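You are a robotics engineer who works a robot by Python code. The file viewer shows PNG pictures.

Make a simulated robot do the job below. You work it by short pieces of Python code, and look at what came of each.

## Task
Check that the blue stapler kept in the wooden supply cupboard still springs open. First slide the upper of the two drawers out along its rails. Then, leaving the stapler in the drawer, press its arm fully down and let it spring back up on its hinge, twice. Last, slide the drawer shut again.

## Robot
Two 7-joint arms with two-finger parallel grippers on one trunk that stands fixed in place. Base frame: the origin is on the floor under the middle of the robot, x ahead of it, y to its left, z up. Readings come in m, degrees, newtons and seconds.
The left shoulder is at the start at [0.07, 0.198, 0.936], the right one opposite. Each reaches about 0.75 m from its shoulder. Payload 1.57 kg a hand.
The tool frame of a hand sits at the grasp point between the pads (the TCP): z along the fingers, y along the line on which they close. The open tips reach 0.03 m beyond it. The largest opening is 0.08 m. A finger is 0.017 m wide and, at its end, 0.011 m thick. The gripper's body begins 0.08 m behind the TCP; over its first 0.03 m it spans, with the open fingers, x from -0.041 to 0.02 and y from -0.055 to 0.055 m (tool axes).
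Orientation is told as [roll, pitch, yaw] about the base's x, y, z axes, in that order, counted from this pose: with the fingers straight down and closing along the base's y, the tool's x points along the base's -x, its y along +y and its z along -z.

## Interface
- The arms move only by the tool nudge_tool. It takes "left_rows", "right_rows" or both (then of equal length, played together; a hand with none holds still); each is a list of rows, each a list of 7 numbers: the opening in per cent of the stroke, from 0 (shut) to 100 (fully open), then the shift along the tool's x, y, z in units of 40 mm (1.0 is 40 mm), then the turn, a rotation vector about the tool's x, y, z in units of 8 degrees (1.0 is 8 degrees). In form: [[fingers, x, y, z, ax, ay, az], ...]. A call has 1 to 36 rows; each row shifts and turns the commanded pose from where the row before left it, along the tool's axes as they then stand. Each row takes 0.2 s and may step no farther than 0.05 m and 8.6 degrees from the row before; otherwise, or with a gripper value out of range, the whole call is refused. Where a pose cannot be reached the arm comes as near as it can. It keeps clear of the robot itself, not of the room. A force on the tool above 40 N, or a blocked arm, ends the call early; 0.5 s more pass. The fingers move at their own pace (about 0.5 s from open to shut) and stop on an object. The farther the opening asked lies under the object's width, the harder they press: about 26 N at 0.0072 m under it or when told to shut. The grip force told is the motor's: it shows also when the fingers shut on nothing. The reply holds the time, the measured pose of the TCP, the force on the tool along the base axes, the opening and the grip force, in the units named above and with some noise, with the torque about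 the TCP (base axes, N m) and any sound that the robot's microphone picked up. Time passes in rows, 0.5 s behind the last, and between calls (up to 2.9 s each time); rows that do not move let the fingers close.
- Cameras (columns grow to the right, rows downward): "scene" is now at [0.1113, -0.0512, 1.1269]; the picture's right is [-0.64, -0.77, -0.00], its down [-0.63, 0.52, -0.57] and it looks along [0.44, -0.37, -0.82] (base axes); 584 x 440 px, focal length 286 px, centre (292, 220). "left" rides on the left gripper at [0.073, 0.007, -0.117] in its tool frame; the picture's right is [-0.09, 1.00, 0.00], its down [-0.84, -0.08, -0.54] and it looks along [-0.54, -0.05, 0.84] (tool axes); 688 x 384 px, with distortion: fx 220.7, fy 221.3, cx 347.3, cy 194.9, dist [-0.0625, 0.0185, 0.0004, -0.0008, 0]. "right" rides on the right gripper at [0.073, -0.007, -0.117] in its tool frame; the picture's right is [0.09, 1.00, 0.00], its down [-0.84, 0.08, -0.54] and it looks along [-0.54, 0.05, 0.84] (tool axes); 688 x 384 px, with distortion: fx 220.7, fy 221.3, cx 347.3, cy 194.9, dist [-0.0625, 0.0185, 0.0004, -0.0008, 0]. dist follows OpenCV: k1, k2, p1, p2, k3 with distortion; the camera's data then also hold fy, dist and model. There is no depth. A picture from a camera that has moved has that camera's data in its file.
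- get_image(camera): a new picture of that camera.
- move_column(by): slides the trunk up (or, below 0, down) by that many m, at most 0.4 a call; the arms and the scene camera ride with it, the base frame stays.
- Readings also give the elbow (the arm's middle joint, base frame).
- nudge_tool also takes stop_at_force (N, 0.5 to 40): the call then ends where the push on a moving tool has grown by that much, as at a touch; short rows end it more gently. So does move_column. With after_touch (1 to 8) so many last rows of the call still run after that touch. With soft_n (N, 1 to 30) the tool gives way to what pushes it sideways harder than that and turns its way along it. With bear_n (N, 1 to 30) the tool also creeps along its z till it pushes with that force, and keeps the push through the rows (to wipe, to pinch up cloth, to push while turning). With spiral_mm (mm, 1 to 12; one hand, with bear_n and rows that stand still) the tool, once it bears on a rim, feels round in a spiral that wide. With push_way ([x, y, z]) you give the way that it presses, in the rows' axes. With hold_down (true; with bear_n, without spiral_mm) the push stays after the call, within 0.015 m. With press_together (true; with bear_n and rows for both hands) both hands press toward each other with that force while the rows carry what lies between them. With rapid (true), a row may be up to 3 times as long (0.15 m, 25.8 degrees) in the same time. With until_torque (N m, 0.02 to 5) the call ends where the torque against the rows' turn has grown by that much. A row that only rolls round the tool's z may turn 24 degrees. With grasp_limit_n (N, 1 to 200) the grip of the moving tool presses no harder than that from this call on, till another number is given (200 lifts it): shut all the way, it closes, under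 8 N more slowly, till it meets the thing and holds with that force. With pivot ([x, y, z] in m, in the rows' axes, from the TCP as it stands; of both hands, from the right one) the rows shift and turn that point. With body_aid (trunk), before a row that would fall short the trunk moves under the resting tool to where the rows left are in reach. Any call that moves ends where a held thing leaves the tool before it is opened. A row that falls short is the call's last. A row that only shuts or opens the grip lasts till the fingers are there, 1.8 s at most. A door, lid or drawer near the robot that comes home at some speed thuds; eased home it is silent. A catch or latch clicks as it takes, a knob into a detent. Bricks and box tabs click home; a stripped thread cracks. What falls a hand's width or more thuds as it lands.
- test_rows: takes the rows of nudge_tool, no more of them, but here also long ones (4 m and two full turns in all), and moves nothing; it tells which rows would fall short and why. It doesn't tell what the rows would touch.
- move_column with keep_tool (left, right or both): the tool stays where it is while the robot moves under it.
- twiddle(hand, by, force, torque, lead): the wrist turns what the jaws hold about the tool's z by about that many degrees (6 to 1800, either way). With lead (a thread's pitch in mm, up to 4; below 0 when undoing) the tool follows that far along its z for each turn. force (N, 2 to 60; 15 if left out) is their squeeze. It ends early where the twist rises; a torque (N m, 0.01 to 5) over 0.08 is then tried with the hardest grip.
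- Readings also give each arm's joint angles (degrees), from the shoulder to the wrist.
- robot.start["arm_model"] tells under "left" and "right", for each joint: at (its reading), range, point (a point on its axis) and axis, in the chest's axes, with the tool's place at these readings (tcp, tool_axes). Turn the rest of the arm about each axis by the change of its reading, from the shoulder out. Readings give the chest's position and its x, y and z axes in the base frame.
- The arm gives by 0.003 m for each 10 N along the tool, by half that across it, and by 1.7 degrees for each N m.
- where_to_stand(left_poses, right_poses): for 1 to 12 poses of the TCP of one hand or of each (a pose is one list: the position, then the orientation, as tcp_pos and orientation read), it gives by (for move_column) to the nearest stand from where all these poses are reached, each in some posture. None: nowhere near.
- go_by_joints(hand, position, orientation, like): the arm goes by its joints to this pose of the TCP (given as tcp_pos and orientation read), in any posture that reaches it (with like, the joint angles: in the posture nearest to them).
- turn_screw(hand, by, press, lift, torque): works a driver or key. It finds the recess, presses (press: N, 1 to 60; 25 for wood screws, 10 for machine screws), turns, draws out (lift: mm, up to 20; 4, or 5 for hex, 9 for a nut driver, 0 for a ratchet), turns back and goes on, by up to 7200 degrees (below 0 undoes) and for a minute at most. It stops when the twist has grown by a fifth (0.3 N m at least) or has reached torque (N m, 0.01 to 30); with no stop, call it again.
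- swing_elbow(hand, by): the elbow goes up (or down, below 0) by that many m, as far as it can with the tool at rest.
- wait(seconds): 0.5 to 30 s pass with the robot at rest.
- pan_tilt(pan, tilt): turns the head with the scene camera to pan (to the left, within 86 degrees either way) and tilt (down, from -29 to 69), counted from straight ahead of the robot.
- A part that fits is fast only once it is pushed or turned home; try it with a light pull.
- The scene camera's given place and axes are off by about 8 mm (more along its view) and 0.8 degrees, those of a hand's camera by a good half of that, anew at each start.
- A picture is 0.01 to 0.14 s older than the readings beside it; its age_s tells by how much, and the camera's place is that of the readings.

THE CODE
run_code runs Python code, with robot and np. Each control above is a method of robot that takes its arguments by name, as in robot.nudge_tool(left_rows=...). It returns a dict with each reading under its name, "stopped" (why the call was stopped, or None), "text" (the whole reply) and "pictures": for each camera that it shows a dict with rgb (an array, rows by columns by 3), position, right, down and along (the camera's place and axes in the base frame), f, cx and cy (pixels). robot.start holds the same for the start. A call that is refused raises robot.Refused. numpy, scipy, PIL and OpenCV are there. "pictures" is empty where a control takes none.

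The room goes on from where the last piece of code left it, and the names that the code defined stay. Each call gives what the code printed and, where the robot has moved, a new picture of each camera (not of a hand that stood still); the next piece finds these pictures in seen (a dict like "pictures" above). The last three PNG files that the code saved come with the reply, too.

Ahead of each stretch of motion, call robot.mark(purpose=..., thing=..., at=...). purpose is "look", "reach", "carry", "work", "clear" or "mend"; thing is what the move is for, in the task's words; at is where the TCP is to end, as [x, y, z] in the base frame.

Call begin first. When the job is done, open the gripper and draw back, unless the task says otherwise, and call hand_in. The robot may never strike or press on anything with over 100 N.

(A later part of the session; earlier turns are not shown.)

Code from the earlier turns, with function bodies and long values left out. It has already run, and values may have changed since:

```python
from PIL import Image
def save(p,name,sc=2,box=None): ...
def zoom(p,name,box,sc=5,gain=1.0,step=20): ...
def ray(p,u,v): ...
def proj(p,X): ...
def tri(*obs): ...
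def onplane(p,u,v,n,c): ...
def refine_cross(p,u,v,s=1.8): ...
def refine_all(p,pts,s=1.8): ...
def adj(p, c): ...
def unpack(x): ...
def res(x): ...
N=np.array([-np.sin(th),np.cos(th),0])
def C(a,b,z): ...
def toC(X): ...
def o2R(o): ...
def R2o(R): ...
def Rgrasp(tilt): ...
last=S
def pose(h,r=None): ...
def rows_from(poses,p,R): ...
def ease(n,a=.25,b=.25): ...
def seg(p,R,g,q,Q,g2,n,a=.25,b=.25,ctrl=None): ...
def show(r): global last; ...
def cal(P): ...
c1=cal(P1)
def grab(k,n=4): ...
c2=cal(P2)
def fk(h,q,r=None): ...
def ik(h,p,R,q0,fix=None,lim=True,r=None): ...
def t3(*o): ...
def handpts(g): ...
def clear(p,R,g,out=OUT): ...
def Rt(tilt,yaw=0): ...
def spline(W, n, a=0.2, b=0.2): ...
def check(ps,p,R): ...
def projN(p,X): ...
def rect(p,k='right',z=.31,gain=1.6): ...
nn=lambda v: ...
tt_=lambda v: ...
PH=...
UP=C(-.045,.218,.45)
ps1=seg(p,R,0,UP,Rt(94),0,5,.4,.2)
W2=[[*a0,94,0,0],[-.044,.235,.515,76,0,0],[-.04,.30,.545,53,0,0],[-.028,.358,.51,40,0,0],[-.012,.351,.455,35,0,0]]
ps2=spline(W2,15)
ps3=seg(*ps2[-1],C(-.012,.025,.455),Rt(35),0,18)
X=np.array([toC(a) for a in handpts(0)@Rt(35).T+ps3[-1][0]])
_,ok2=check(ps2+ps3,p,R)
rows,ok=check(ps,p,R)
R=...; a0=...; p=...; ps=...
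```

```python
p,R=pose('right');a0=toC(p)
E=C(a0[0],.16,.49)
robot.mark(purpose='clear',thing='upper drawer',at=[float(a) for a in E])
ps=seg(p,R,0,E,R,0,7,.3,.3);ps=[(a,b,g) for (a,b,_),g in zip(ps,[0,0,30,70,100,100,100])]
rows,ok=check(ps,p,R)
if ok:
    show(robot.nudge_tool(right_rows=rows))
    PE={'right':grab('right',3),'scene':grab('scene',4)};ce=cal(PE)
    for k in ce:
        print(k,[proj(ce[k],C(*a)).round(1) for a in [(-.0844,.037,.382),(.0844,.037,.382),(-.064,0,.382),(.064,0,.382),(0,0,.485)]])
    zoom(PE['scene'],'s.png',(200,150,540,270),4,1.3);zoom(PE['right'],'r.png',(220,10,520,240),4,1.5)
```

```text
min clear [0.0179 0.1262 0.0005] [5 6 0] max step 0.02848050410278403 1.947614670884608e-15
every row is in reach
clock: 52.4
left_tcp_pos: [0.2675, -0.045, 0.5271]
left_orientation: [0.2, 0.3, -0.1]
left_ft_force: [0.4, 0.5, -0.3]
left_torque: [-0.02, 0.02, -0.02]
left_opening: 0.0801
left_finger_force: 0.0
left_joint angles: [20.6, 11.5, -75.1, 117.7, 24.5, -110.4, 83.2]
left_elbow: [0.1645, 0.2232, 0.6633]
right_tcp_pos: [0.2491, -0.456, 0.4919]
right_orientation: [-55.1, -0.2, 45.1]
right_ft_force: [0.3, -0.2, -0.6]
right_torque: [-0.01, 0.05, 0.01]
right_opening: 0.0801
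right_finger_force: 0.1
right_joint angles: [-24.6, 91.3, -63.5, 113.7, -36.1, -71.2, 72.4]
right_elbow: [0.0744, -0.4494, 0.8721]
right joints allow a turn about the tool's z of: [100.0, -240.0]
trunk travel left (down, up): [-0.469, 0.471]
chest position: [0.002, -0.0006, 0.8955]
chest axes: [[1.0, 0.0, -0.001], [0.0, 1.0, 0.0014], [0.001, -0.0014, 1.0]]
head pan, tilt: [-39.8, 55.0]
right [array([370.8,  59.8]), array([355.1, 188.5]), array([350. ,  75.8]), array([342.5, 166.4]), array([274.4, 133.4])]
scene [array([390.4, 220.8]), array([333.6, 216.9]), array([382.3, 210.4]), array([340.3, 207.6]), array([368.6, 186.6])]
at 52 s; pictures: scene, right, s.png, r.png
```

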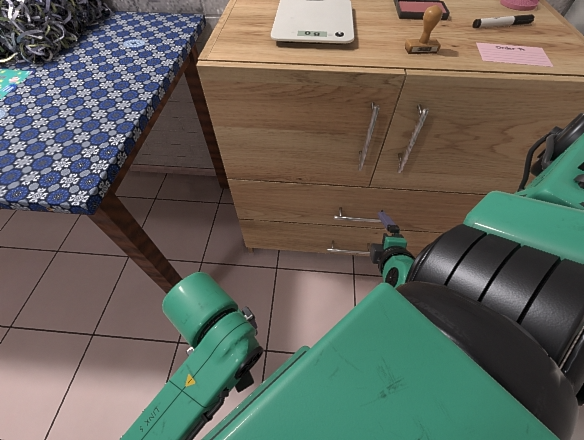

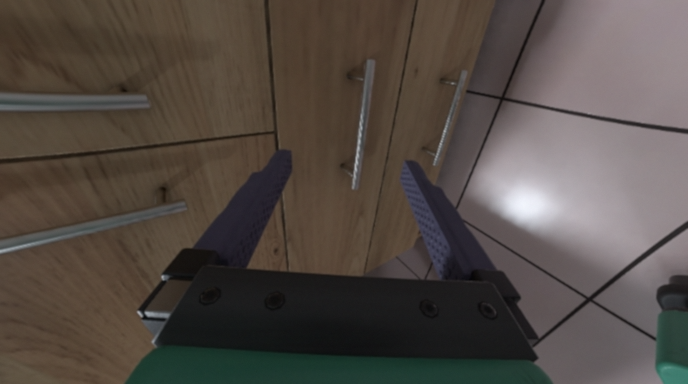

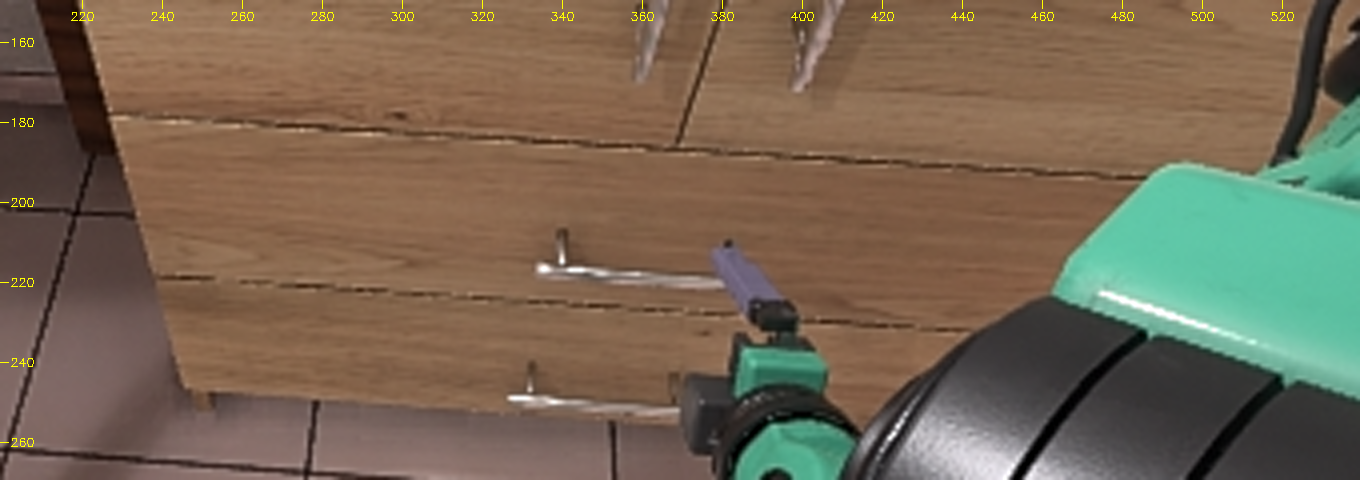

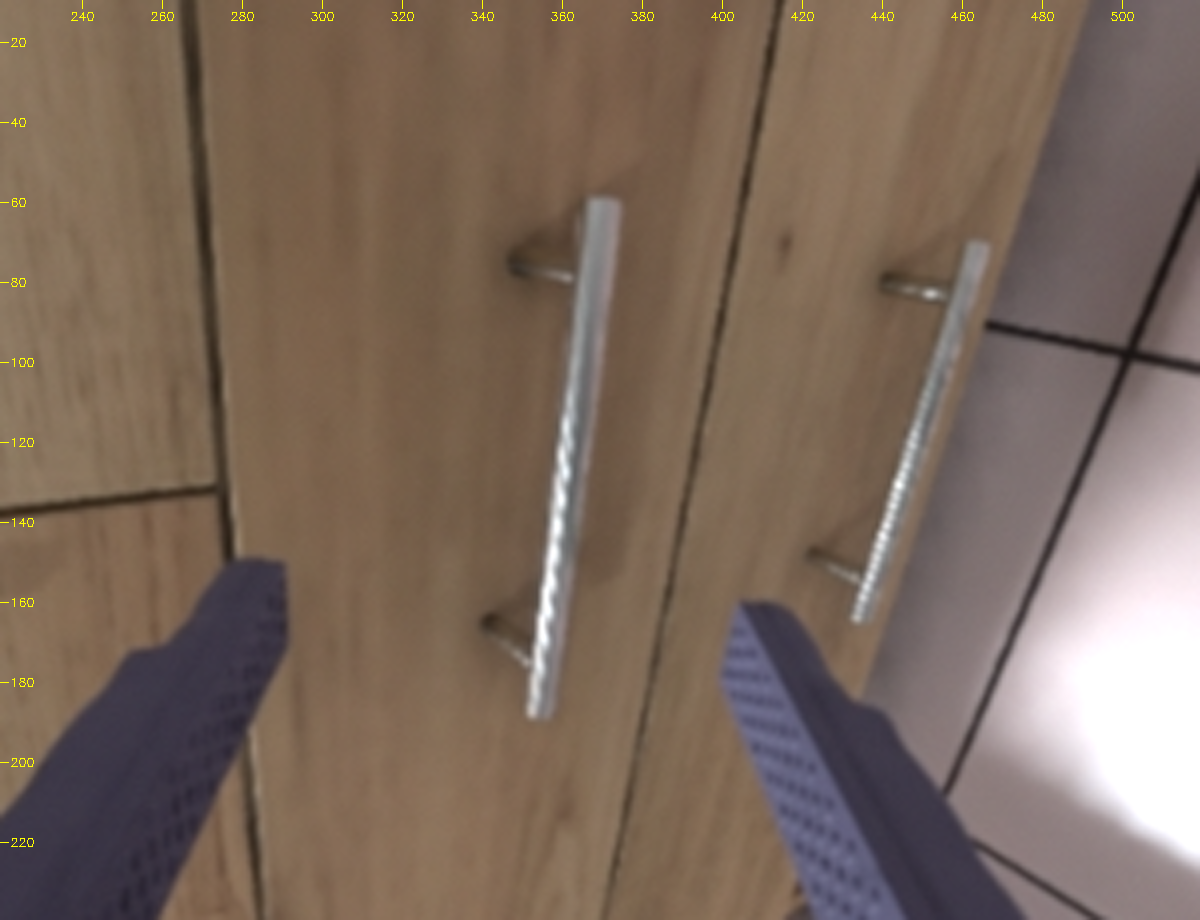

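Request:
hand_in()

```text
Handed in.
```

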